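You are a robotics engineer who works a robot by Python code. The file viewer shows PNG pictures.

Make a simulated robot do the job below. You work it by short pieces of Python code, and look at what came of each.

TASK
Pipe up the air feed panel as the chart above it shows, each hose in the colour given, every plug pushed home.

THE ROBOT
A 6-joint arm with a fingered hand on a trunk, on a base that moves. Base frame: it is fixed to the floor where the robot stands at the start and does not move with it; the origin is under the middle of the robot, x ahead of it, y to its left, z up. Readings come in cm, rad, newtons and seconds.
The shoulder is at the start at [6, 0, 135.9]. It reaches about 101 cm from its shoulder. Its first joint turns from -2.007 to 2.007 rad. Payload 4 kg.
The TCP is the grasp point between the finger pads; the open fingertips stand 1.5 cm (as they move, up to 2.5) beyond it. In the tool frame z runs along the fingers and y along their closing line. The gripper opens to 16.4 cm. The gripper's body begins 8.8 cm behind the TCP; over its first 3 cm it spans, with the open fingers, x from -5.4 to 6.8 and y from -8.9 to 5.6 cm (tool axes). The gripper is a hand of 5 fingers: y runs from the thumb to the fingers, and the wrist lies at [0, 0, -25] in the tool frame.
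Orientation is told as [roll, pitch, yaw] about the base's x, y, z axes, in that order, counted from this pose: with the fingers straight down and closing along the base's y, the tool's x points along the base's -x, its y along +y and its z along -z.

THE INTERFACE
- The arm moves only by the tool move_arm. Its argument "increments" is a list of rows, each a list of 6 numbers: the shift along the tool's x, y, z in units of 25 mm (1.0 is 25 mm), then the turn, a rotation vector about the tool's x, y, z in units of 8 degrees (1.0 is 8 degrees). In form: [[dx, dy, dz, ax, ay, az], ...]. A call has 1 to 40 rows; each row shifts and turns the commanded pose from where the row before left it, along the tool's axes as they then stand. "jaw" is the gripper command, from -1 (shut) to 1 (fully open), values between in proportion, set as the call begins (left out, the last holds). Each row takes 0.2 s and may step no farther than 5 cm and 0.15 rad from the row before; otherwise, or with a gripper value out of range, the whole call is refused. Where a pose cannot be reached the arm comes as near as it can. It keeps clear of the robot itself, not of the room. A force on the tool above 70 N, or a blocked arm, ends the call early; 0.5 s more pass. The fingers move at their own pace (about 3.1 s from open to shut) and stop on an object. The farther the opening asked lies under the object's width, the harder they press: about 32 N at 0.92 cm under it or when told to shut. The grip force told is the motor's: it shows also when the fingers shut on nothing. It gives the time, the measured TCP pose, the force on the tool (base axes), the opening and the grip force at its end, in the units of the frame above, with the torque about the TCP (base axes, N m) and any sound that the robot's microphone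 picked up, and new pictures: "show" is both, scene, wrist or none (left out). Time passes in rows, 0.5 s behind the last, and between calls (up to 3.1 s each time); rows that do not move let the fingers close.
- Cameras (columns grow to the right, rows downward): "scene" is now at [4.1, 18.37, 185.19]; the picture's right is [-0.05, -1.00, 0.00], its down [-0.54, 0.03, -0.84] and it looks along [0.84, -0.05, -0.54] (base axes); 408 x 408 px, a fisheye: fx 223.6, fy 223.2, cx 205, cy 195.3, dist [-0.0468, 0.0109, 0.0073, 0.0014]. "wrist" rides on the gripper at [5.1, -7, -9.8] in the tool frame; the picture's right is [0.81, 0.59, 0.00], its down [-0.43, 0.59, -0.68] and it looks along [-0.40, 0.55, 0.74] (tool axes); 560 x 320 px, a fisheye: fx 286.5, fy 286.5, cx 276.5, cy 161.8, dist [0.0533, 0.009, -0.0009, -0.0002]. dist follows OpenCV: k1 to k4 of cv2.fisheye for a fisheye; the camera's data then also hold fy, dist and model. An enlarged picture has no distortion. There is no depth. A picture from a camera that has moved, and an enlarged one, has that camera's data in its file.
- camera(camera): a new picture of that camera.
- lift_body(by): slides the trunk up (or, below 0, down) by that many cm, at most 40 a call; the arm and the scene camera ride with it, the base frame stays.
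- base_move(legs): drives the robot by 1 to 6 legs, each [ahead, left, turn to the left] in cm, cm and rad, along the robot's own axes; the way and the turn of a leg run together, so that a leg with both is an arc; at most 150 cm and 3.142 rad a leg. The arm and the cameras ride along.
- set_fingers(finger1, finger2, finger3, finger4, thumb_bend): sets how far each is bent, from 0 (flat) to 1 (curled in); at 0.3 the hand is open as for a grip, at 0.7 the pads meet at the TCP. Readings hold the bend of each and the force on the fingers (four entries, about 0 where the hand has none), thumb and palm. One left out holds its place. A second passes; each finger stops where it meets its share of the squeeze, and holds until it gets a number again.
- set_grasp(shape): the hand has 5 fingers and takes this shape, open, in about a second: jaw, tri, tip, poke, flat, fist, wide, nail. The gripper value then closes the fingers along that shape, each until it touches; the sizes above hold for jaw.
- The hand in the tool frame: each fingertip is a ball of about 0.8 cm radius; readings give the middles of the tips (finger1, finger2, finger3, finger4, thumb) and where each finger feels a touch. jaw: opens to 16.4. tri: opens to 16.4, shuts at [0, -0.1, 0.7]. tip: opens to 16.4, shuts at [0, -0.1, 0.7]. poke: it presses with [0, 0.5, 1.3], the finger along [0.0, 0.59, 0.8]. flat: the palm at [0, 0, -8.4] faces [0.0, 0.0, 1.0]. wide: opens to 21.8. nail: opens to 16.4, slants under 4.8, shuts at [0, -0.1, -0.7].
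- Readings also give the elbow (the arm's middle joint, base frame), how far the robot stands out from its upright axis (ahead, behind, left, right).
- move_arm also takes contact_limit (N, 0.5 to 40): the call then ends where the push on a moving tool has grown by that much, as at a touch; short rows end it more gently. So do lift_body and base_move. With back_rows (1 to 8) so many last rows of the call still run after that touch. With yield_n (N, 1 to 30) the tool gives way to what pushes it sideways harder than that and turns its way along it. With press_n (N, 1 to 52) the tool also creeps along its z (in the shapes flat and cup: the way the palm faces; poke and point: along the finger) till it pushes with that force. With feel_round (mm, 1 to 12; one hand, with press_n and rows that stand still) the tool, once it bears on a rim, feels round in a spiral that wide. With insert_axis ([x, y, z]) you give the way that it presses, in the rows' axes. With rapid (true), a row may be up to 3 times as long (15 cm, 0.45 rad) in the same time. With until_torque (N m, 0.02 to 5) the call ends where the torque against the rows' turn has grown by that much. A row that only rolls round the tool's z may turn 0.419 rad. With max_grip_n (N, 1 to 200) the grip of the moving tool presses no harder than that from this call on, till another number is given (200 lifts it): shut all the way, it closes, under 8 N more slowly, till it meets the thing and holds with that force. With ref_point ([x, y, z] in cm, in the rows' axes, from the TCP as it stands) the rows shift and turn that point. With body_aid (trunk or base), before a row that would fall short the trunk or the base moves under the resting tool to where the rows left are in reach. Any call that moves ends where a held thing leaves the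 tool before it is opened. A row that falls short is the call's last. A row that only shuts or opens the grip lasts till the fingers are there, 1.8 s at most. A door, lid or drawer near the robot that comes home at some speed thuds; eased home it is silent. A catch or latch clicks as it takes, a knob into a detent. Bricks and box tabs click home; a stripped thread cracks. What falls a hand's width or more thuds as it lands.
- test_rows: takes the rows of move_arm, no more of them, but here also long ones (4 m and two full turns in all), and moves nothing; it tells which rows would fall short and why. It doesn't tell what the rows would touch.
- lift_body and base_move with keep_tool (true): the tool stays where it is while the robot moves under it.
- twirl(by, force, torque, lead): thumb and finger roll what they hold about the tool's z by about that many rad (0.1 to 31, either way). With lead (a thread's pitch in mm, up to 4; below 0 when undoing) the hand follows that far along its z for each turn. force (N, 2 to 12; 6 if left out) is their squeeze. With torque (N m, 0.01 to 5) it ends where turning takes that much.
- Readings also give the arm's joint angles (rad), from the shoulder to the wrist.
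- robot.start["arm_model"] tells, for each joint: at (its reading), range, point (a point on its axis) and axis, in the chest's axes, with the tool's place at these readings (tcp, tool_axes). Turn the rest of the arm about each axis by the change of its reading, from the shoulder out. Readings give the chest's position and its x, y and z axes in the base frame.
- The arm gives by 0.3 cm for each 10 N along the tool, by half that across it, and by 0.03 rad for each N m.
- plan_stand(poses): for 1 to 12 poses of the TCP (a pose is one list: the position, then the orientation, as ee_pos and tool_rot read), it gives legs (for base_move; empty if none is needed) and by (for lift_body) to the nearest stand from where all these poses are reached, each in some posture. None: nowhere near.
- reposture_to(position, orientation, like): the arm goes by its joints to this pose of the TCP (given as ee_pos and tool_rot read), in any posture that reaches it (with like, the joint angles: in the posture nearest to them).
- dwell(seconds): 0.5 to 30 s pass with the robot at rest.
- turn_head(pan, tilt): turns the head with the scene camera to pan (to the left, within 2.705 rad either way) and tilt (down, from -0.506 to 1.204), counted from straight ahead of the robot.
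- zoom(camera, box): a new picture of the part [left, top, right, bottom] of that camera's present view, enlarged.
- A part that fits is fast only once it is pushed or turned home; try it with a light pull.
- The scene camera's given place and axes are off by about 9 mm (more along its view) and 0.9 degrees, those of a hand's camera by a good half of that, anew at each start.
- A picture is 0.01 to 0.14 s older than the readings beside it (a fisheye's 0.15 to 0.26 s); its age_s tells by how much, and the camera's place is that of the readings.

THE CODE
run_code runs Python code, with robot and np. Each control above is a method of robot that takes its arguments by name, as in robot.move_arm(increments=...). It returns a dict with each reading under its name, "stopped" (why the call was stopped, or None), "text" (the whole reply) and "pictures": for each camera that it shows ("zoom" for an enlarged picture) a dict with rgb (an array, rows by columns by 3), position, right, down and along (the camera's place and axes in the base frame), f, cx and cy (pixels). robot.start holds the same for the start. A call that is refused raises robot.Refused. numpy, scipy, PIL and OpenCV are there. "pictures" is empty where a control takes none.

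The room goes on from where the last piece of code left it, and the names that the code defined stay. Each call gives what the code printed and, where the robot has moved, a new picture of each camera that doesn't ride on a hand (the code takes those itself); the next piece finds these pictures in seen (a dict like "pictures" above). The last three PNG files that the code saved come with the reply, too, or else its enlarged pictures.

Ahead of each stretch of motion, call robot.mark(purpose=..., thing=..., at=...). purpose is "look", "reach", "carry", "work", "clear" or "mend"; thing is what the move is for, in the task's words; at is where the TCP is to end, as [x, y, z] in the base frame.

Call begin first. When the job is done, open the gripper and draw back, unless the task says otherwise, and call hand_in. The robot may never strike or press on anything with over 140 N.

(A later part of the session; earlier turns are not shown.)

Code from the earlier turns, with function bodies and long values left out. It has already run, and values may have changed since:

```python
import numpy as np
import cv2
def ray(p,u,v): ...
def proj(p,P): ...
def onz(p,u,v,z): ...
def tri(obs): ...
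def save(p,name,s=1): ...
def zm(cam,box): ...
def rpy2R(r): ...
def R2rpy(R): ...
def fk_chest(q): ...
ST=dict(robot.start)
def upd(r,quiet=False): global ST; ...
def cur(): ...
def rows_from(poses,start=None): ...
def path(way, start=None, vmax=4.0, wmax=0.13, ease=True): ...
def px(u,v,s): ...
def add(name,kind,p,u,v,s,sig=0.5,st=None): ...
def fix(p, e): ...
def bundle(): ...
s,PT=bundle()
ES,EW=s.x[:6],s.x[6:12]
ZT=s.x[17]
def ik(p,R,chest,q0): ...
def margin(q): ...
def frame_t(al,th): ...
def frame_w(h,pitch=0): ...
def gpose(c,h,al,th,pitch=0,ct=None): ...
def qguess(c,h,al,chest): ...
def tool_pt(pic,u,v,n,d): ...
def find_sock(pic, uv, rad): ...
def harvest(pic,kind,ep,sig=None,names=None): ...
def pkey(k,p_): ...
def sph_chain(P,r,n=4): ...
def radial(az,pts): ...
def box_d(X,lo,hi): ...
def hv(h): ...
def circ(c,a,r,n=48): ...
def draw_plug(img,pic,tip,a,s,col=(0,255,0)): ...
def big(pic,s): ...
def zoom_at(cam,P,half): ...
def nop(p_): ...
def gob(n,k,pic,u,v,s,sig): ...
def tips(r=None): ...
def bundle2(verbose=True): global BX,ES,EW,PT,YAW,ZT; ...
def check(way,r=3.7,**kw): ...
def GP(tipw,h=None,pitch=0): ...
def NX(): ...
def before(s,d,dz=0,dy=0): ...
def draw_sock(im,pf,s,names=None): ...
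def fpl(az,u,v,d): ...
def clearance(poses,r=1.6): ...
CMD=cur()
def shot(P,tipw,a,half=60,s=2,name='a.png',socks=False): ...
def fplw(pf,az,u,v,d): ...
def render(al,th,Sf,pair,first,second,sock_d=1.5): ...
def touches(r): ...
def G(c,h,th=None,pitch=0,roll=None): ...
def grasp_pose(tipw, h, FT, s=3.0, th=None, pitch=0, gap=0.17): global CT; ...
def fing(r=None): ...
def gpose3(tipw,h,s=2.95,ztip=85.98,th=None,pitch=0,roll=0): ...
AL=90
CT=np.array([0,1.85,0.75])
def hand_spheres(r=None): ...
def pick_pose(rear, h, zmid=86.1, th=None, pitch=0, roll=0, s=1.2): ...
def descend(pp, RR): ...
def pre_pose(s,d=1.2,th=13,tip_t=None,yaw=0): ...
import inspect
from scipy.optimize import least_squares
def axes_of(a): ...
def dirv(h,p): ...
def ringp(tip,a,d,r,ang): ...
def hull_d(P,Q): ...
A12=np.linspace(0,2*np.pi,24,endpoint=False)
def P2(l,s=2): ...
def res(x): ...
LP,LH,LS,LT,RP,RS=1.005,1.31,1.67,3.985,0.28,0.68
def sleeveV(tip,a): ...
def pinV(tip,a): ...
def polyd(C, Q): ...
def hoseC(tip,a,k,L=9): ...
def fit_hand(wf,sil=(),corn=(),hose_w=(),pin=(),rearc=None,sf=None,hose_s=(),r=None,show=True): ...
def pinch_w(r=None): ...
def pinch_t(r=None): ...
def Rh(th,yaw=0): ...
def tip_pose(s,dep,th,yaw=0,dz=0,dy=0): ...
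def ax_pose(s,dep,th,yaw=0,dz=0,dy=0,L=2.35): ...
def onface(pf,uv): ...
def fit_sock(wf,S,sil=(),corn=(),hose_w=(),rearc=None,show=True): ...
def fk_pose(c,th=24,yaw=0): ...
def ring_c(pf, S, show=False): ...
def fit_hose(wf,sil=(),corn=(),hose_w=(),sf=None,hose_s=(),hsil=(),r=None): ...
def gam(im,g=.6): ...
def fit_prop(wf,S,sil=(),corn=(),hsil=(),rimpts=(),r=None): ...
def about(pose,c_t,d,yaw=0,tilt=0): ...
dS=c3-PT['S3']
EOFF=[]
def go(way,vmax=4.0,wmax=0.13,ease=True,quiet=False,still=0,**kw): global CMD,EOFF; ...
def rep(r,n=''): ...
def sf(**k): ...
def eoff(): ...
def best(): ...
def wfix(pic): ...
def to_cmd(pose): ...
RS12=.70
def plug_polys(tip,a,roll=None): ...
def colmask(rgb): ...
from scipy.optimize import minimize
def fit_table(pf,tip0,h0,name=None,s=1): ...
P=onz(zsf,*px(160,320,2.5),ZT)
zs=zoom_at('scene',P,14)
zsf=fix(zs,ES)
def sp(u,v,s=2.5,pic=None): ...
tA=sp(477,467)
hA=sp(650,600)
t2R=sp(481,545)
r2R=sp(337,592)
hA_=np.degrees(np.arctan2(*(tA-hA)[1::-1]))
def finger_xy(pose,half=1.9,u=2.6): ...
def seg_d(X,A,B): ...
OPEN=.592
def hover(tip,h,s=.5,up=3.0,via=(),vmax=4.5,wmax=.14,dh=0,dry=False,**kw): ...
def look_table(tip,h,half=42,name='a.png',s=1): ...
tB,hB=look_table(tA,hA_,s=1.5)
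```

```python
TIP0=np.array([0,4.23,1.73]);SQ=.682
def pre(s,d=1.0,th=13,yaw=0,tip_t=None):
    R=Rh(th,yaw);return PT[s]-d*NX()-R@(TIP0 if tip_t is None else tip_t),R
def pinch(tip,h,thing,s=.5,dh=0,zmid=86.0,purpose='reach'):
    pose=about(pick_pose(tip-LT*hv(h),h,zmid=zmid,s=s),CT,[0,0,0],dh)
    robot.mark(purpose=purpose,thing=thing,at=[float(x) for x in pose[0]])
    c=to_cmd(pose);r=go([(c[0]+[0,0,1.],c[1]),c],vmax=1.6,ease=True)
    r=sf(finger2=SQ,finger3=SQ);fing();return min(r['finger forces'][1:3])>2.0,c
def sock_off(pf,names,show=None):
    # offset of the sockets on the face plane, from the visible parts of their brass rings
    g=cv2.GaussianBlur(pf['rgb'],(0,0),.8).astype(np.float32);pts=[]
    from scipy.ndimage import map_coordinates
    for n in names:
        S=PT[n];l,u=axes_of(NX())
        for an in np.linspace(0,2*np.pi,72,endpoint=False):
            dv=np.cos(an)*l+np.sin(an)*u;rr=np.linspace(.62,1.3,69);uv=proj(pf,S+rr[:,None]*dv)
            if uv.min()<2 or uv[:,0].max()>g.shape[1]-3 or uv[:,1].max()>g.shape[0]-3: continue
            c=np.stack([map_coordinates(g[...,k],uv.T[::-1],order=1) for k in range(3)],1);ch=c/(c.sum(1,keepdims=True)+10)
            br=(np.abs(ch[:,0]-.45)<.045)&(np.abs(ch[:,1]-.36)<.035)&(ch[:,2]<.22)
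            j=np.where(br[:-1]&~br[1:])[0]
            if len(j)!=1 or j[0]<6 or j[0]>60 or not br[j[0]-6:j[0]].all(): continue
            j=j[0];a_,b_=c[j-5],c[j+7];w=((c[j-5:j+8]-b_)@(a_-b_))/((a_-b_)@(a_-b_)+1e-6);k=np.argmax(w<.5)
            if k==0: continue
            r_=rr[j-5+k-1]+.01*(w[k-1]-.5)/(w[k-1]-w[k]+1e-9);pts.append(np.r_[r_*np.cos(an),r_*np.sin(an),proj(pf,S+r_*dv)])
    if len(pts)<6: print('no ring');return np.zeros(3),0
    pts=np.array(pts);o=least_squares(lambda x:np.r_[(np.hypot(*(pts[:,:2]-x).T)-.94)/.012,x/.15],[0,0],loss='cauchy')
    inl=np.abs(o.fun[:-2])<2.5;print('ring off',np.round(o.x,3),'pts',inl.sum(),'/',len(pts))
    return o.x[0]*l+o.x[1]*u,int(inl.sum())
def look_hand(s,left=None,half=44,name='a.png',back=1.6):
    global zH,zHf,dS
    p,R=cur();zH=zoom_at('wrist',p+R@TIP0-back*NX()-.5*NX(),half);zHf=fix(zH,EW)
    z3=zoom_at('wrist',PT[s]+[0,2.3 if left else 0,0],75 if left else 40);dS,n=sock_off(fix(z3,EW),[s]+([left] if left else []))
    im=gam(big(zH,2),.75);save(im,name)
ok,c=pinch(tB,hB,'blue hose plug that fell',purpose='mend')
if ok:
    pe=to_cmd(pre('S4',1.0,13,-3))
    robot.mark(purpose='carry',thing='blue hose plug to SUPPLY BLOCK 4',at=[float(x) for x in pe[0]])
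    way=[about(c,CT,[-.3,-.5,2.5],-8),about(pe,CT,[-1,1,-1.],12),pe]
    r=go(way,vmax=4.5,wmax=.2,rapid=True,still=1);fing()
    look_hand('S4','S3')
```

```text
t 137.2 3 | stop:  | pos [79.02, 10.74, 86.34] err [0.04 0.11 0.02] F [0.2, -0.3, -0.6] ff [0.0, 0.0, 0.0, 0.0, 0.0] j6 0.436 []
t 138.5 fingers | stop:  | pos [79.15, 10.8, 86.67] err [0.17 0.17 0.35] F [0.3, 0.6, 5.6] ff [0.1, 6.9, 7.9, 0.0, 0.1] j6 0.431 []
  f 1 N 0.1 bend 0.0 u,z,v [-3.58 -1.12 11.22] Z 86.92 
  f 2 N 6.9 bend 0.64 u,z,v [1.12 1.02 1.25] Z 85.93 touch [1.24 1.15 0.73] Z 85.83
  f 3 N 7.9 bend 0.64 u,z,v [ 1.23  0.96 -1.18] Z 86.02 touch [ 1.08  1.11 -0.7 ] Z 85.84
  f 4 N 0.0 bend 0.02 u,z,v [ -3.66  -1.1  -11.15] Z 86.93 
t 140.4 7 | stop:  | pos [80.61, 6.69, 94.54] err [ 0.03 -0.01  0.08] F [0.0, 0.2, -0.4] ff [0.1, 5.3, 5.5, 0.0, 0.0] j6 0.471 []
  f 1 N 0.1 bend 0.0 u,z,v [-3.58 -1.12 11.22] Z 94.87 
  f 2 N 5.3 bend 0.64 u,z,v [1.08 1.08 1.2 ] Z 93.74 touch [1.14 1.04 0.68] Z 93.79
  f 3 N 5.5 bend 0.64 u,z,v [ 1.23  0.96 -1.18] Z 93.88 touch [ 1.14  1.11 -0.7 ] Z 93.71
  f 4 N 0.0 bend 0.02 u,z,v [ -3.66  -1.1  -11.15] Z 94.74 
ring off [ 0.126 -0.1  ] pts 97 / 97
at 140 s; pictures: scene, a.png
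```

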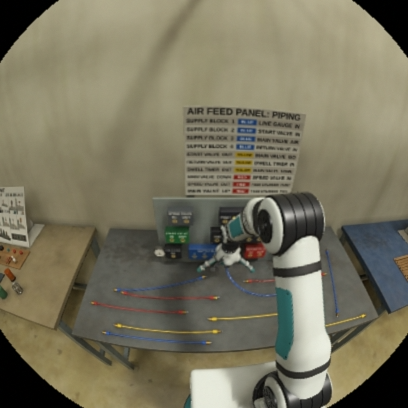

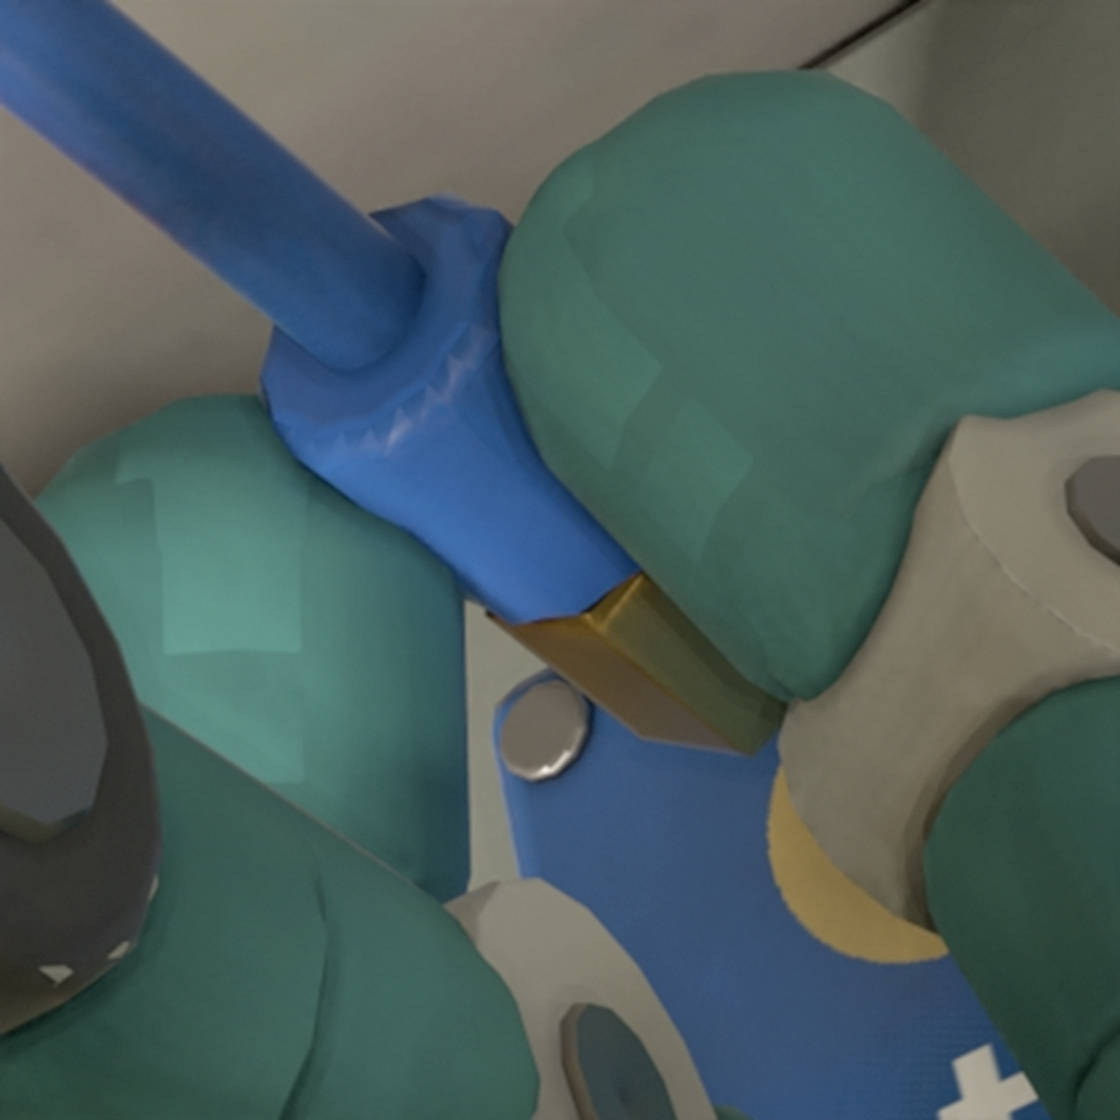

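```python
def fh(s,sil=(),rear={},front={},hose=(),rc=None,pin=(),hsil=(),sc=2,draw=False,r=None,wf=None):
    # in-hand fit; corner keys count towards the plug's right as +1
    global tipH,aH
    wf=wf or zHf;r=r or ST;p=np.array(r['ee_pos']);R=rpy2R(r['tool_rot']);T=np.array(r['fingertips'])[1:3];t=touches(r)
    m=T.mean(0)
    if t and t[1] and t[2]: m[0]=(m[0]+(t[1][0]+t[2][0])/2)/2
    m[0]*=.7;mid=p+R@m;pxcm=wf['f']/14
    Q=lambda l:P2(l,sc) if len(l) else ()
    sil,hose,pin,hsil=Q(sil),Q(hose),Q(pin),Q(hsil)
    def res(x):
        tip=x[:3];a=dirv(x[3],x[4]);out=[];sl,hx,_=plug_polys(tip,a,x[5])
        if len(sil): out.append(hull_d(proj(wf,sl),sil)/pxcm/.015)
        if len(hsil): out.append(hull_d(proj(wf,hx),hsil)/pxcm/.015)
        if len(pin): out.append(hull_d(proj(wf,pinV(tip,a)),pin)/pxcm/.02)
        for d,C in((LP+LH,rear),(LP,front)):
            for k,uv in C.items(): out.append((proj(wf,ringp(tip,a,d,RS,x[5]+k*np.pi/3))[0]-P2(uv,sc))/pxcm/(.025 if C is rear else .015))
        if rc is not None: out.append((proj(wf,tip-LT*a)-P2(rc,sc))/pxcm/.05)
        if len(hose): out.append(polyd(proj(wf,hoseC(tip,a,np.r_[x[6:8],0,0])),hose)/pxcm/.025)
        l,u=axes_of(a);e=mid-tip
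        out.append([(e@l)/.06,(e@u-.2)/.15]);out.append(x[6:8]/.1)
        return np.concatenate([np.ravel(o) for o in out])
    a0=R@frame_t(AL,9)[:,0];h0=np.degrees(np.arctan2(a0[1],a0[0]));b=None
    for ro in(1.0,1.6,2.2):
        o=least_squares(res,np.r_[mid+3*a0-[0,0,.2],h0,4,ro,0,0],loss='soft_l1',f_scale=1.5)
        if b is None or o.cost<b.cost: b=o
    x=b.x;cov=np.linalg.inv(b.jac.T@b.jac+1e-6*np.eye(len(x)));tipH=x[:3];aH=dirv(x[3],x[4]);l,u=axes_of(aH);e=mid-tipH
    print('tip-socket',np.round(tipH-PT[s]-dS,2),'head %.1f pitch %.1f roll %.2f'%(x[3]-np.degrees(YAW),x[4],x[5]),'sd',np.round(np.sqrt(np.diag(cov))[:5],2),'rms %.2f max %.1f'%(np.sqrt(np.mean(b.fun**2)),np.abs(b.fun).max()),'pinch %.2f lat %.2f up %.2f'%(-e@aH,e@l,e@u))
    if draw: im=gam(big(wf,1.5),.75);draw_plug(im,wf,tipH,aH,1.5);save(im,'a.png')
    return b
b=fh('S4',sil=[(372,214),(432,197),(497,212),(273,325),(262,380),(272,418),(298,460),(468,595)],rear={1:(490,614),0:(598,625)},front={1:(640,737),0:(752,756)},hose=[(50,50),(190,162),(325,272)],rc=(355,300),hsil=[(780,727)],draw=True)
print(np.round(b.fun,1))
```

```text
tip-socket [-0.59 -0.05 -0.12] head -1.2 pitch 2.7 roll 1.71 sd [0.07 0.04 0.05 0.55 0.86] rms 0.70 max 1.7 pinch 3.61 lat 0.00 up 0.46
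[-0.1 -0.4 -1.1  0.8  0.2 -0.8 -0.5 -1.1 -0.1 -0.3 -0.5 -0.   0.4  0.6 -0.3 -0.2 -0.1  1.7  1.3  0.  -0.2  0.1  0.1  1.7 -0.2  0.1]
at 140 s; pictures: a.png
```

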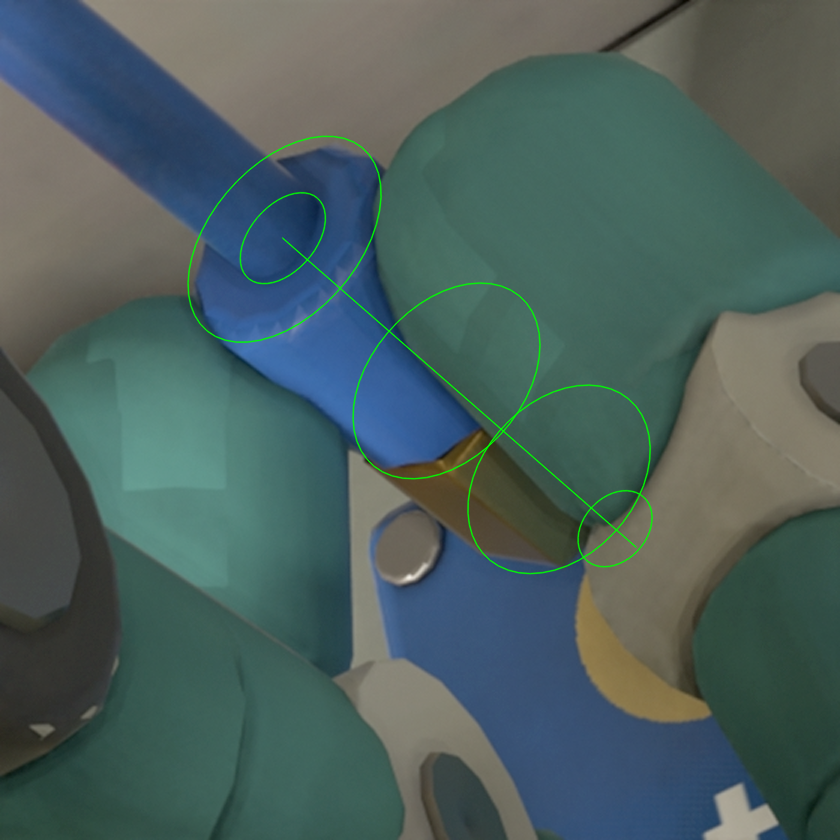

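```python
src=inspect.getsource(fh).replace("out.append([(e@l)/.06,(e@u-.2)/.15])","out.append([(e@l)/SL,(e@u-UP0)/SU])").replace("r=None,wf=None):","r=None,wf=None,SL=.06,UP0=.2,SU=.15):")
exec(src)
A=dict(sil=[(372,214),(432,197),(497,212),(273,325),(262,380),(272,418),(298,460),(468,595)],rear={1:(490,614),0:(598,625)},front={1:(640,737),0:(752,756)},hose=[(50,50),(190,162),(325,272)],rc=(355,300),hsil=[(780,727)])
b=fh('S4',**A,SL=5,SU=5);b=fh('S4',**A,SL=5,SU=.03)
p,R=cur();im=gam(big(zH,2),.75)
for i in(1,2):
    c_=p+R@np.array(ST['fingertips'][i]);v=c_-zHf['position'];v/=np.linalg.norm(v)
    uv=(proj(zHf,circ(c_,v,.8))+.5)*2-.5;cv2.polylines(im,[np.round(uv*16).astype(np.int32)],True,(255,255,0),1,cv2.LINE_AA,4)
    uv=(proj(zHf,p+R@np.array(touches(ST)[i]))+.5)*2-.5;cv2.circle(im,tuple(int(k) for k in uv),5,(255,0,0),-1)
draw_sock(im,zHf,2);save(im,'a.png');print(EW,dS)
z3=zoom_at('wrist',PT['S3'],30);z3f=fix(z3,EW);c3,ar=ring_c(z3f,PT['S3']);print(c3-PT['S3'])
```

```text
tip-socket [-0.46 -0.11 -0.19] head -0.6 pitch 3.9 roll 1.70 sd [0.12 0.06 0.07 0.75 1.32] rms 0.56 max 1.4 pinch 3.72 lat 0.09 up 0.62
tip-socket [-0.8   0.04 -0.01] head -2.0 pitch 0.7 roll 1.72 sd [0.03 0.03 0.04 0.48 0.59] rms 0.86 max 2.0 pinch 3.41 lat -0.13 up 0.22
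[ 0.002 -0.002 -0.004  0.199  0.775 -0.763] [ 0.003  0.126 -0.1  ]
[ 0.003  0.129 -0.118]
at 140 s; pictures: a.png
```

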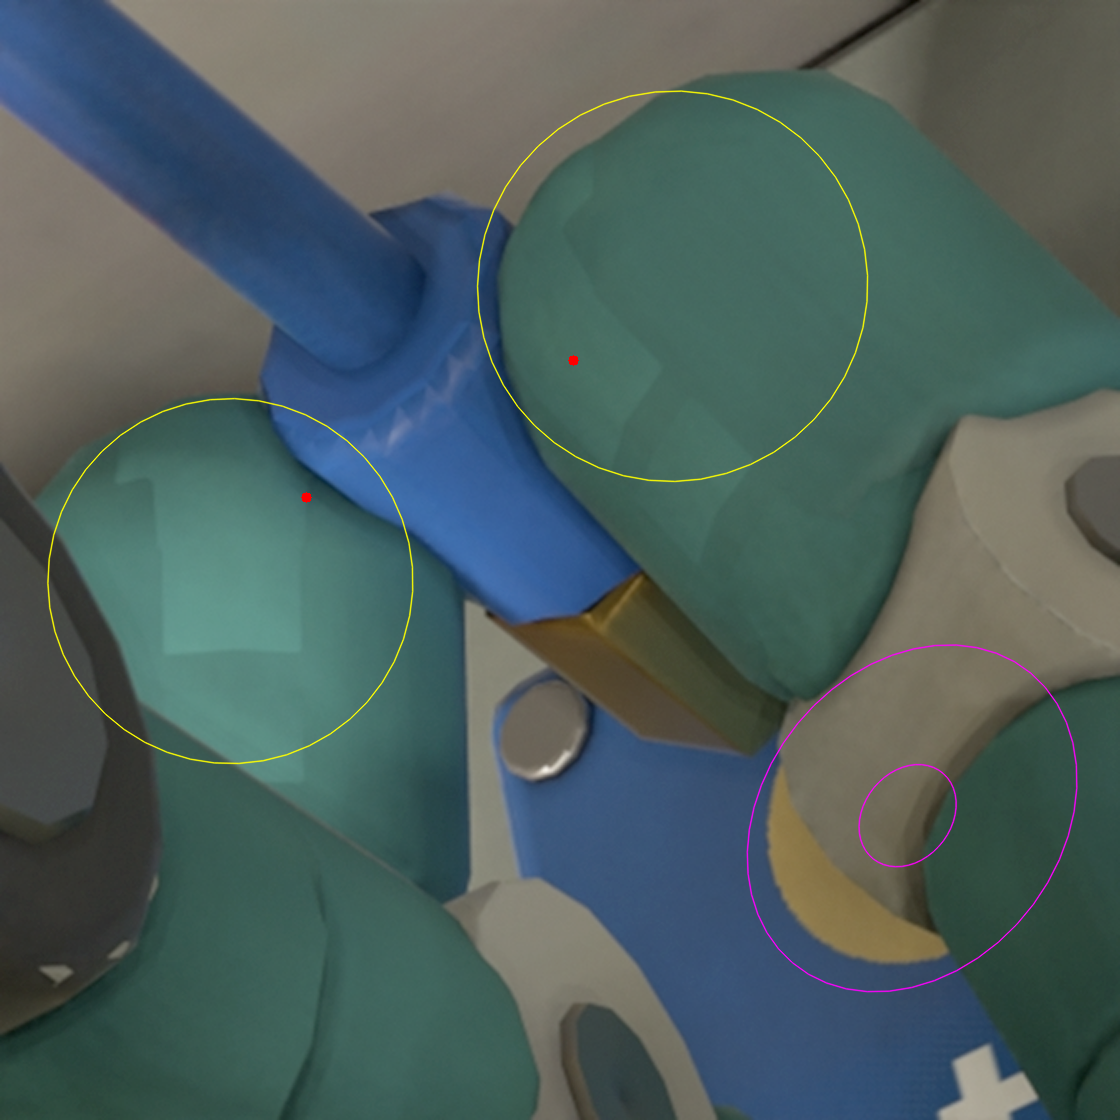

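```python
b=fh('S4',**A,SU=.09)
def plan_insert(s):
    global IN
    p,R=cur();IN=dict(s=s,S=PT[s]+dS,tip_t=R.T@(tipH-p),a_t=R.T@aH,E=p-CMD[0],RE=R@CMD[1].T,L=float(-(pinch_w()-tipH)@aH))
    y=R@frame_t(AL,13)[:,0];IN['yaw']=np.degrees(np.arctan2(y[1],y[0])-YAW);IN['th']=np.degrees(np.arcsin((R@[0,1,0])[2]))
    IN['hd']=np.degrees(np.arctan2(aH[1],aH[0])-YAW);IN['ax_t']=IN['tip_t']-IN['L']*IN['a_t']
def ipose(pt_t,X,th,yaw):
    R=Rh(th,yaw);return X-R@pt_t-IN['E'],IN['RE'].T@R
def tip_at(dep,dy,dz,th,yaw): return ipose(IN['tip_t'],IN['S']+dep*NX()+[0,dy,dz],th,yaw)
def ax_at(dep,dy,dz,th,yaw): return ipose(IN['ax_t'],IN['S']+(dep-IN['L'])*NX()+[0,dy,dz],th,yaw)
def depth_now():
    p,R=cur();return float((p+R@IN['tip_t']-IN['S'])@NX())
def enter(thing,th=None,th2=None,lim=4):
    th=IN['th'] if th is None else th;yw=IN['yaw']-IN['hd']*.7;IN['yw']=yw;th2=th+1 if th2 is None else th2
    way=[tip_at(-.2,.1,.15,th,yw),tip_at(.25,-.05,-.08,th,yw),ax_at(.6,0,0.0,th2,yw)]
    robot.mark(purpose='work',thing=thing,at=[float(x) for x in way[-1][0]])
    r=go(way,vmax=.3,wmax=.05,ease=False,contact_limit=lim);print('depth by hand %.2f'%depth_now(),'tips',r['fingertips'][1:3]);return r
def look_sock(s,left=None,half=44,name='a.png',sc=2):
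    global zH,zHf,dS
    zH=zoom_at('wrist',PT[s]-1.9*NX(),half);zHf=fix(zH,EW)
    z3=zoom_at('wrist',PT[s]+[0,2.3 if left else 0,0],75 if left else 40);dS,n=sock_off(fix(z3,EW),[s]+([left] if left else []))
    im=gam(big(zH,sc),.75);draw_plug(im,zHf,PT[s]+dS+LP*NX(),NX(),sc);save(im,name)
plan_insert('S4');print(IN)
r=enter('blue hose plug into SUPPLY BLOCK 4')
look_sock('S4','S3')
```

```text
tip-socket [-0.63 -0.03 -0.1 ] head -1.3 pitch 2.3 roll 1.71 sd [0.07 0.04 0.05 0.54 0.86] rms 0.80 max 2.4 pinch 3.57 lat -0.02 up 0.41
{'s': 'S4', 'S': array([86.168,  6.472, 93.634]), 'tip_t': array([0.115, 4.582, 2.09 ]), 'a_t': array([0.027, 0.982, 0.187]), 'E': array([ 0.033, -0.014,  0.08 ]), 'RE': array([[ 1.   , -0.002, -0.   ],
       [ 0.002,  1.   , -0.004],
       [ 0.   ,  0.004,  1.   ]]), 'L': 3.5677677011511095, 'yaw': np.float64(-2.8641915698374083), 'th': np.float64(13.006036075693833), 'hd': np.float64(-1.3431397327818113), 'ax_t': array([0.019, 1.078, 1.425])}
t 141.9 5 | stop:  | pos [81.75, 6.54, 94.67] err [-0.03 -0.08 -0.01] F [-2.3, 0.2, -0.4] ff [0.0, 5.4, 5.8, 0.0, 0.1] j6 0.468 []
depth by hand 0.53 tips [[1.18, 0.99, 0.85], [-1.14, 1.11, 0.95]]
ring off [0.045 0.017] pts 72 / 74
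at 142 s; pictures: scene, a.png
```

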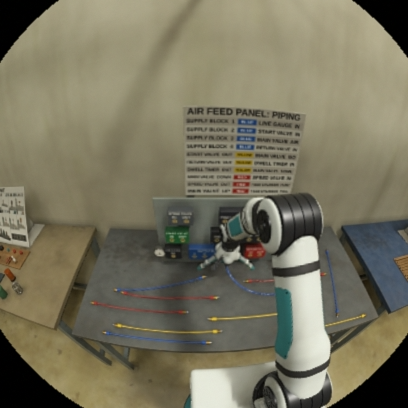

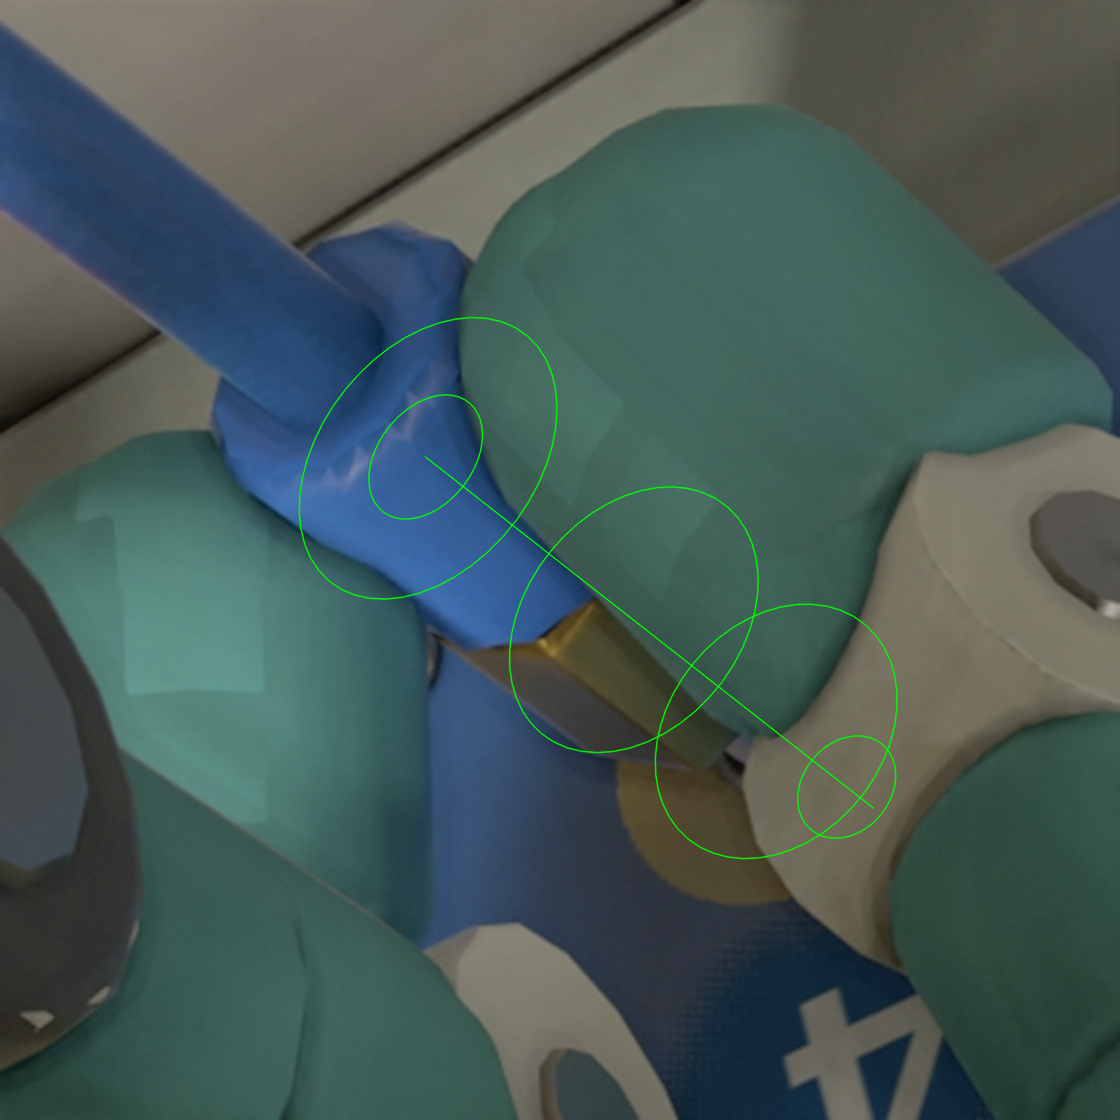

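```python
def push(thing,over=1.3,th=19,dz=.22,dy=0,lim=12):
    way=[ax_at(1.0,dy,dz,(th+IN['th'])/2+1,IN['yw']),ax_at(1.0+over,dy,dz+.03,th,IN['yw'])]
    robot.mark(purpose='work',thing=thing,at=[float(x) for x in way[-1][0]])
    r=go(way,vmax=.3,wmax=.05,ease=False,contact_limit=lim);print('depth by hand %.2f'%depth_now(),'tips',r['fingertips'][1:3],'touch',touches(r));return r
r=push('blue hose plug home into SUPPLY BLOCK 4');print(r['text'][-400:])
look_sock('S4','S3')
```

```text
t 143.5 6 | stop:  | pos [83.48, 6.52, 94.75] err [ 0.09 -0.07 -0.05] F [-3.9, -1.0, -0.3] ff [0.0, 4.2, 5.6, 0.0, 0.0] j6 0.38 []
depth by hand 2.32 tips [[0.98, 0.58, 0.83], [-1.1, 0.82, 0.75]] touch [None, [0.63, 0.79, 1.6], [-0.77, 0.96, 1.69], None, None]
709, 0.0, 1.738, -0.18, 0.38, 0.347]
elbow: [46.42, 3.43, 147.18]
joints allow a turn about the tool's z of: [2.618, -3.316]
trunk travel left (down, up): [-75.7, 23.3]
robot x, y, heading: [14.47, 0.01, 0.008]
stands out: [72.1, 33.2, 30.8, 30.8]
chest position: [14.93, 0.22, 122.91]
chest axes: [[1.0, 0.0045, -0.0015], [-0.0045, 1.0, -0.001], [0.0015, 0.001, 1.0]]
head pan, tilt: [-0.052, 0.572]
ring off [-0.021  0.063] pts 72 / 72
at 143 s; pictures: scene, a.png
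```

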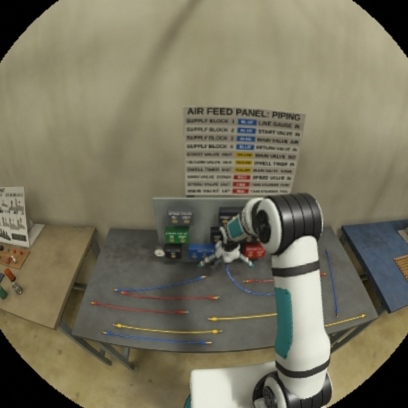

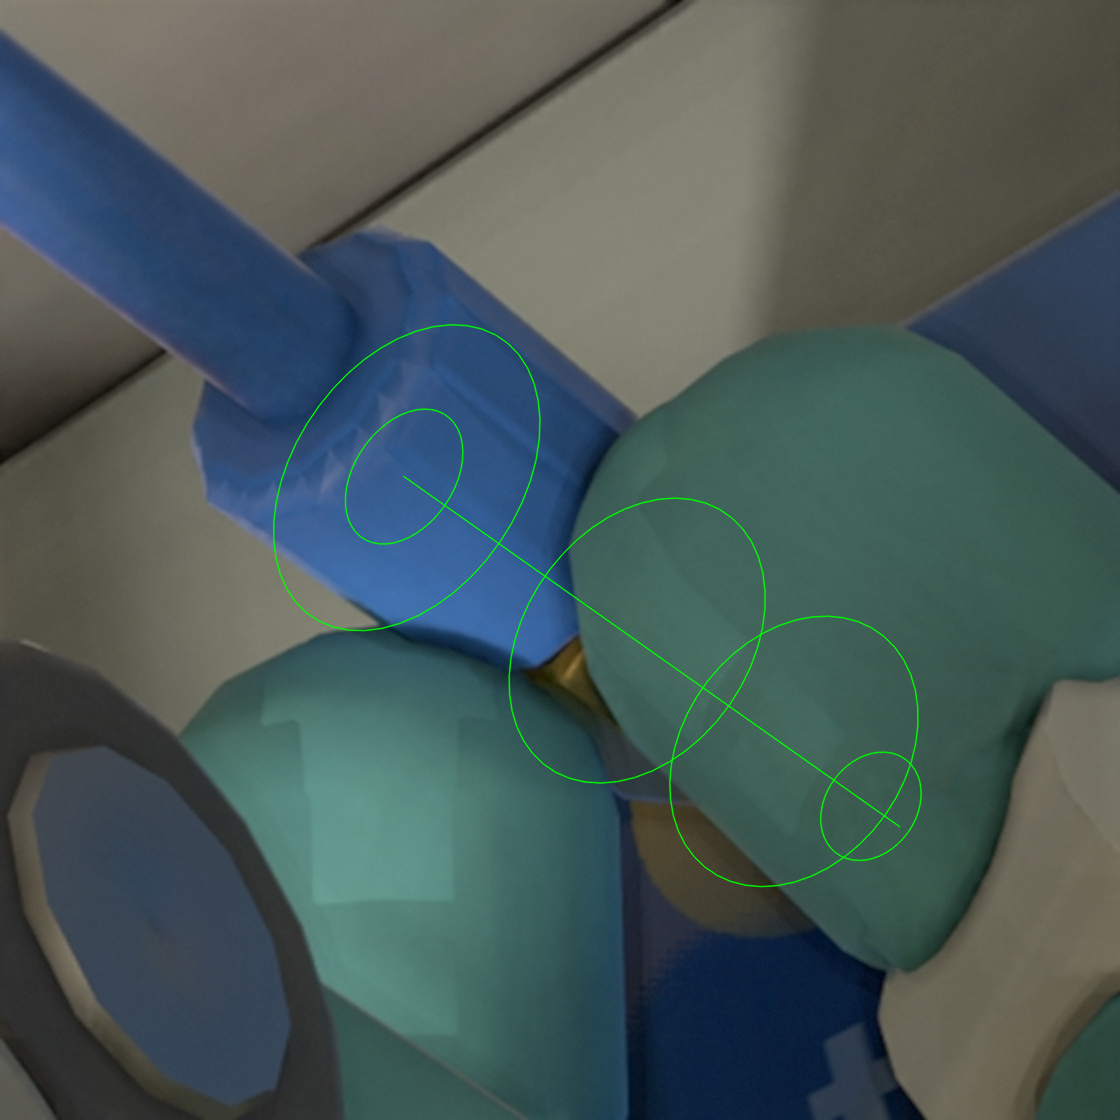

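```python
tgt=(CMD[0]+[-1.8,0,1.0],CMD[1])
robot.mark(purpose='work',thing='blue hose plug home into SUPPLY BLOCK 4',at=[float(x) for x in PT['S4']-6*NX()])
r=go([(CMD[0]+[-.3,0,.6],CMD[1]),tgt],vmax=1.0,ease=False)
if r['stopped'] and cur()[0][0]>tgt[0][0]+.5: r=go([tgt],vmax=1.5,ease=False)
r=sf(finger2=.61,finger3=.61)
look_sock('S4','S3',half=52)
```

```text
t 144.6 3 | stop: stopped in row 3: the held thing left the tool; the commanded pose is  | pos [82.32, 6.5, 95.78] err [0. 0. 0.] F [0.7, -1.0, 0.0] ff [0.0, 0.0, 0.0, 0.1, 0.0] j6 0.372 []
t 145.2 1 | stop:  | pos [81.38, 6.57, 95.67] err [-0.21 -0.02 -0.13] F [-0.4, 0.6, 0.0] ff [0.0, 0.0, 0.1, 0.0, 0.1] j6 0.356 []
t 146.2 fingers | stop:  | pos [81.41, 6.49, 95.65] err [-0.18 -0.1  -0.15] F [-0.6, -0.1, 0.5] ff [0.1, 0.0, 0.1, 0.0, 0.0] j6 0.358 []
ring off [ 0.044 -0.012] pts 72 / 75
at 146 s; pictures: scene, a.png
```

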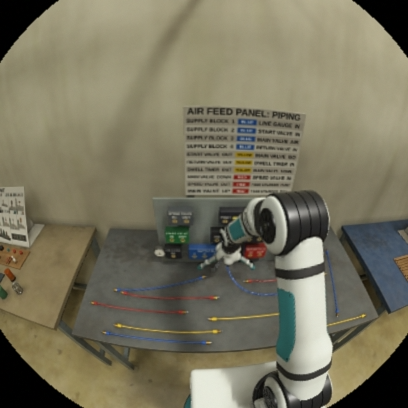

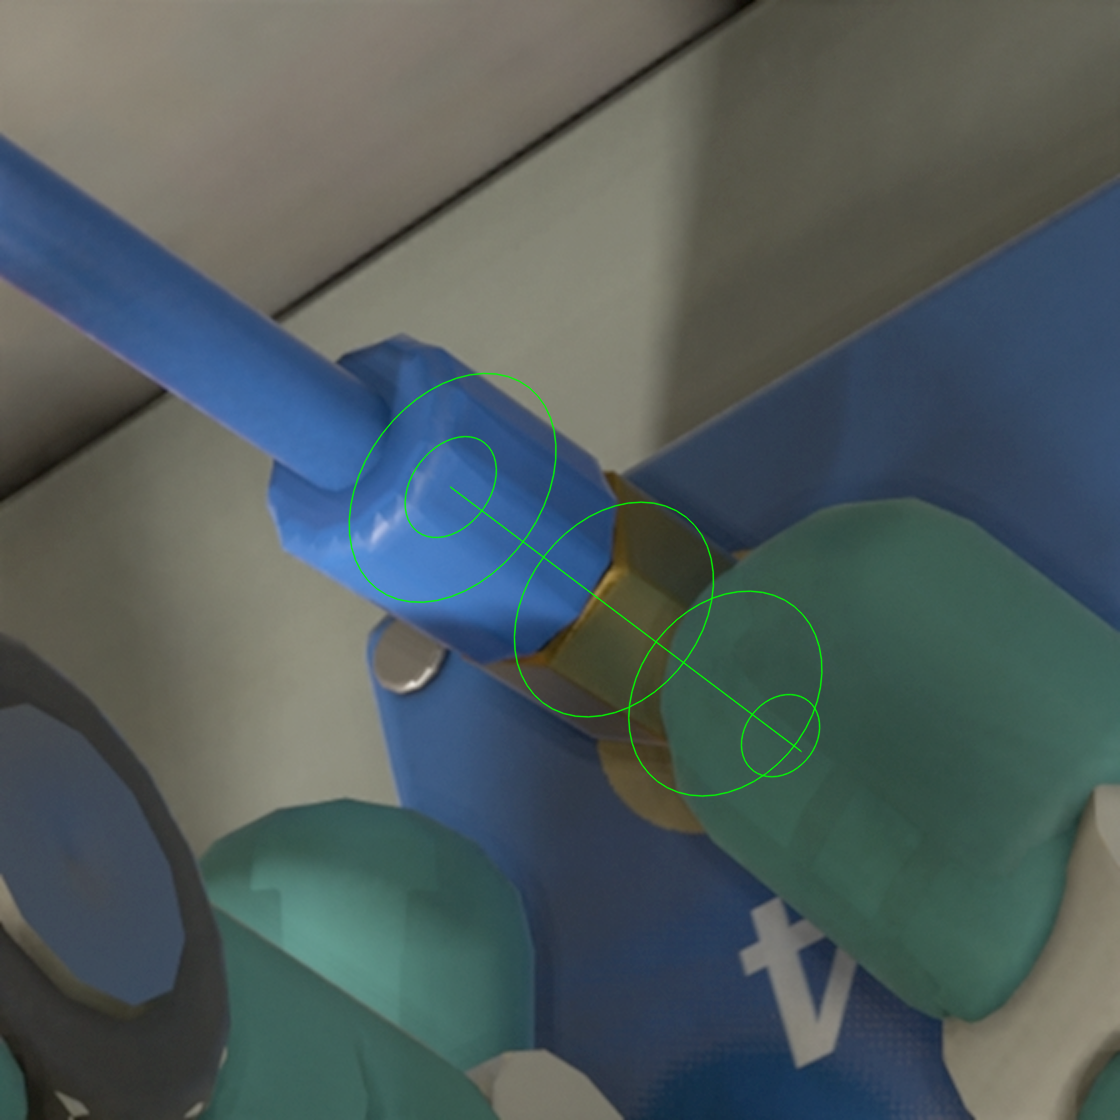

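```python
def fs(s,sil=(),rear={},front={},hose=(),rc=None,sc=2):
    global tipS,aS,tailS
    Q=lambda l:P2(l,sc) if len(l) else ()
    corn=[(LP+LH,k,P2(v,sc)) for k,v in rear.items()]+[(LP,k,P2(v,sc)) for k,v in front.items()]
    t_,aS,o=fit_sock(zHf,PT[s]+dS,Q(sil),corn,Q(hose),None if rc is None else P2(rc,sc));tipS=t_;tailS=t_-LT*aS
    print('tail rel',np.round(tailS-PT[s]-dS,2));return o
o=fs('S4',sil=[(338,360),(402,335),(445,348),(525,405),(598,462),(275,460),(268,492),(283,548),(380,607),(480,663)],rear={1:(492,665),0:(556,662),-1:(618,570),-2:(613,472)},front={1:(598,740)},hose=[(40,228),(160,312),(280,398)],rc=(338,438))
FK=np.array([0,1.15,.7])
def fk(c,th=19,yaw=0):
    R=Rh(th,yaw);p,Rc=cur();return np.array(c)-R@FK-(p-CMD[0]),R
E_=cur()[0]-CMD[0]
hd=np.degrees(np.arctan2(aS[1],aS[0])-YAW)
cf=tailS-1.9*aS;cf[2]=tailS[2]-.2
fin=fk(cf,19,hd*.5);print(fin[0]-CMD[0])
r=go([(np.r_[fin[0][:2]+[.5,0],CMD[0][2]-.6],fin[1]),fin],vmax=1.5,ease=True)
assert not r['stopped']
r=sf(finger2=.665,finger3=.665);fing()
look_sock('S4','S3',half=52);print(pinch_w()-cf)
```

```text
depth 0.52 dy 0.01 dz -0.04 head 3.7 pitch 3.5 sd [0.068 0.035 0.046 0.72  1.078] rms 1.27
tail rel [-3.45 -0.21 -0.25]
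[-1.902 -0.456 -2.095]
t 147.4 4 | stop:  | pos [79.67, 6.16, 93.61] err [-0.01  0.03 -0.09] F [0.2, -0.4, -0.7] ff [0.0, 0.0, 0.1, 0.0, 0.0] j6 0.269 []
t 148.3 fingers | stop:  | pos [79.68, 6.16, 93.59] err [-0.    0.03 -0.11] F [0.4, -0.4, 0.2] ff [0.0, 0.0, 0.0, 0.0, 0.0] j6 0.267 []
  f 1 N 0.0 bend 0.0 u,z,v [-3.58 -1.12 11.22] Z 93.45 
  f 2 N 0.0 bend 0.65 u,z,v [1.46 0.72 0.89] Z 93.39 
  f 3 N 0.0 bend 0.65 u,z,v [ 1.43  0.82 -1.12] Z 93.29 
  f 4 N 0.0 bend 0.02 u,z,v [ -3.66  -1.1  -11.15] Z 93.43 
ring off [ 0.056 -0.051] pts 93 / 93
[0.478 0.017 0.074]
at 148 s; pictures: scene, a.png
```

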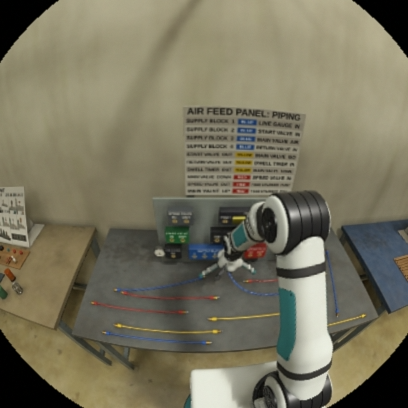

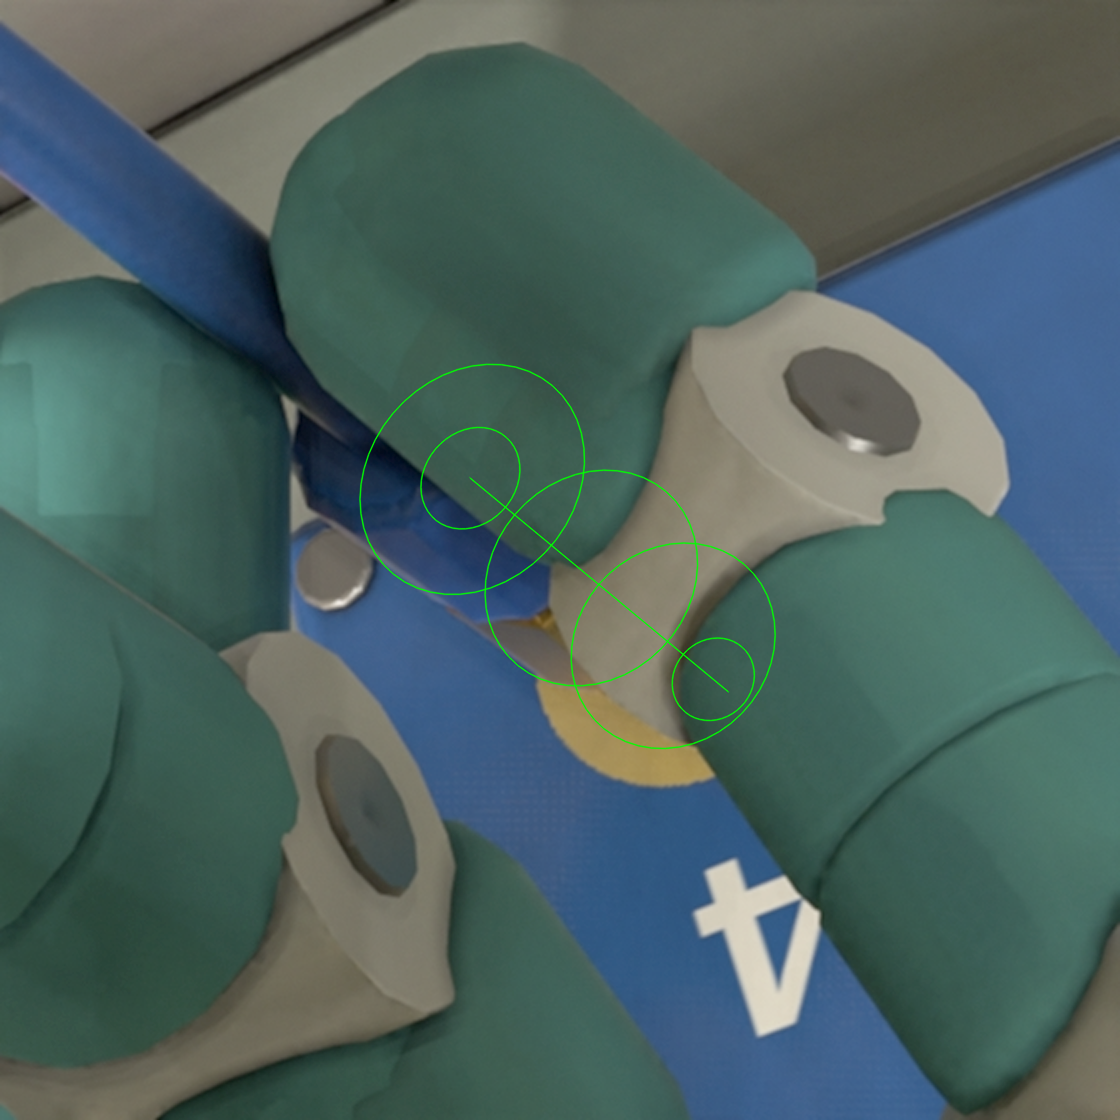

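```python
c0=CMD;way=[about(c0,FK,[.65,.03,.1]),about(c0,FK,[1.15,.2,.33],-1.8),about(c0,FK,[2.9,.17,.36],-1.8)]
robot.mark(purpose='work',thing='blue hose plug home into SUPPLY BLOCK 4',at=[float(x) for x in way[-1][0]])
r=go(way,vmax=.35,wmax=.05,ease=False,contact_limit=16);fing();print(r['text'][-300:])
look_sock('S4','S3',half=44);print(pinch_w()-PT['S4'])
```

```text
t 150.6 9 | stop:  | pos [82.44, 6.34, 94.19] err [-0.14 -0.    0.13] F [-6.0, -0.3, 3.6] ff [0.0, 4.2, 4.9, 0.0, 0.0] j6 0.333 []
  f 1 N 0.0 bend 0.0 u,z,v [-3.58 -1.12 11.22] Z 94.08 
  f 2 N 4.2 bend 0.64 u,z,v [1.7  0.8  1.11] Z 93.99 touch [1.65 1.37 0.69] Z 93.43
  f 3 N 4.9 bend 0.63 u,z,v [ 1.85  0.74 -1.11] Z 94.10 touch [ 1.97  1.41 -0.58] Z 93.50
  f 4 N 0.0 bend 0.02 u,z,v [ -3.66  -1.1  -11.15] Z 94.03 
l's z of: [2.793, -3.142]
trunk travel left (down, up): [-75.7, 23.3]
robot x, y, heading: [14.47, 0.01, 0.008]
stands out: [71.9, 33.2, 30.8, 30.8]
chest position: [15.0, 0.19, 122.87]
chest axes: [[1.0, 0.0046, -0.0009], [-0.0046, 1.0, -0.001], [0.0009, 0.001, 1.0]]
head pan, tilt: [-0.052, 0.572]
ring off [-0.017 -0.043] pts 72 / 72
[-1.796 -0.032  0.308]
at 151 s; pictures: scene, a.png
```

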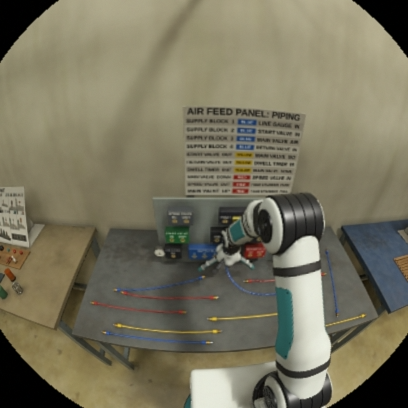

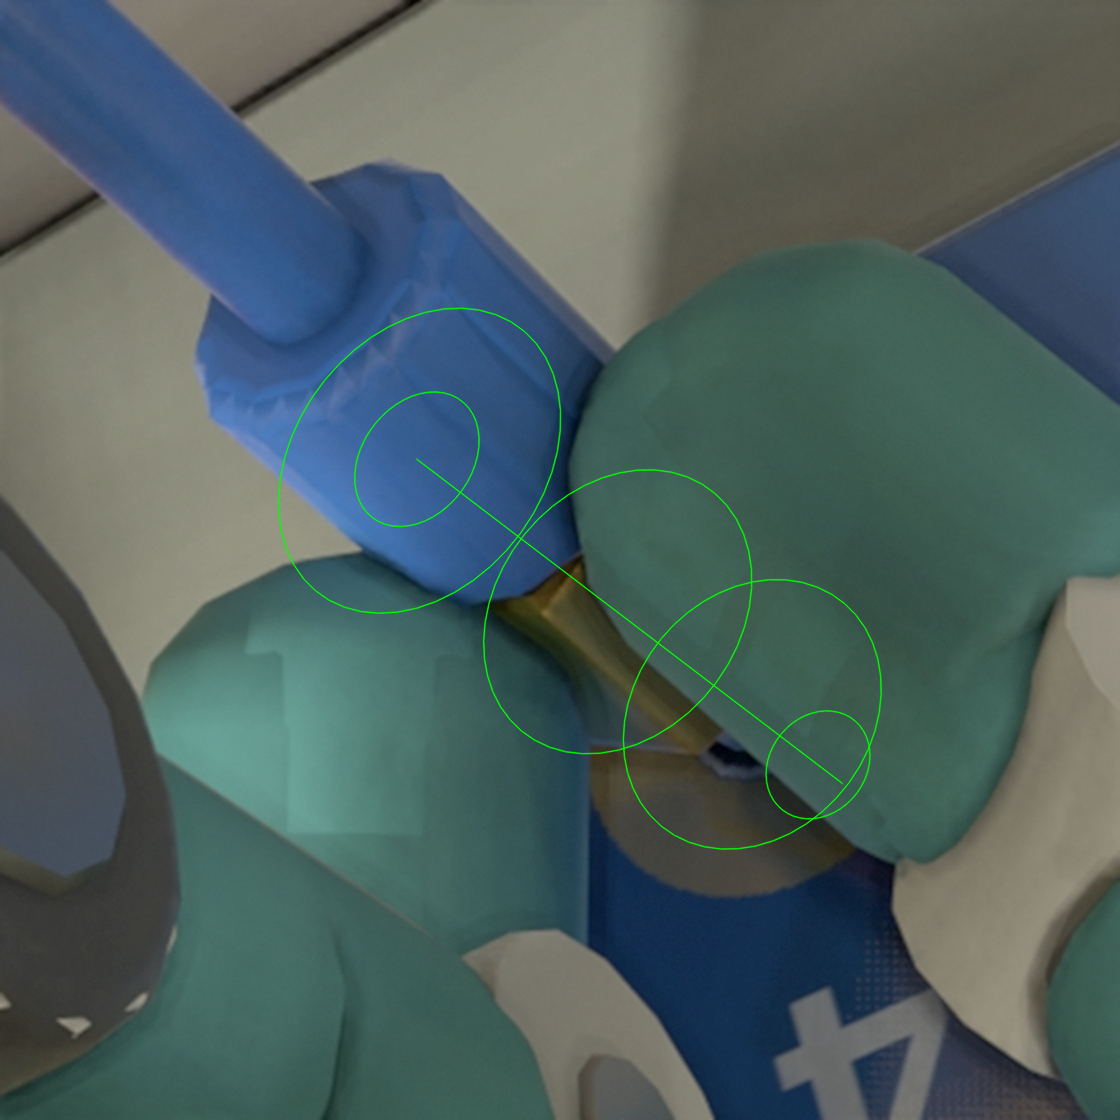

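```python
tgt=(CMD[0]+[-2.6,0,.9],CMD[1])
robot.mark(purpose='mend',thing='blue hose plug half in SUPPLY BLOCK 4',at=[float(x) for x in tgt[0]])
r=go([(CMD[0]+[-.3,0,.6],CMD[1]),tgt],vmax=1.0,ease=False)
if r['stopped'] and cur()[0][0]>tgt[0][0]+.5: r=go([tgt],vmax=2,ease=False)
r=sf(finger2=.642,finger3=.642);fing()
look_sock('S4','S3',half=52)
```

```text
t 151.9 4 | stop: stopped in row 4: the held thing left the tool; the commanded pose is  | pos [80.77, 6.41, 94.57] err [0. 0. 0.] F [-0.1, -0.9, 0.1] ff [0.1, 0.1, 0.0, 0.0, 0.1] j6 0.312 []
t 152.4 1 | stop:  | pos [79.84, 6.31, 95.02] err [-0.14 -0.03  0.06] F [-1.5, -0.1, -0.3] ff [0.0, 0.0, 0.0, 0.0, 0.1] j6 0.302 []
t 153.3 fingers | stop:  | pos [79.89, 6.3, 95.0] err [-0.09 -0.04  0.04] F [0.2, 0.7, 0.1] ff [0.0, 0.1, 0.0, 0.0, 0.1] j6 0.304 []
  f 1 N 0.0 bend 0.0 u,z,v [-3.58 -1.12 11.22] Z 94.87 
  f 2 N 0.1 bend 0.64 u,z,v [1.62 0.56 1.18] Z 95.00 
  f 3 N 0.0 bend 0.64 u,z,v [ 1.64  0.69 -1.22] Z 94.88 
  f 4 N 0.0 bend 0.02 u,z,v [ -3.66  -1.1  -11.15] Z 94.87 
ring off [-0.009 -0.049] pts 76 / 76
at 153 s; pictures: scene, a.png
```

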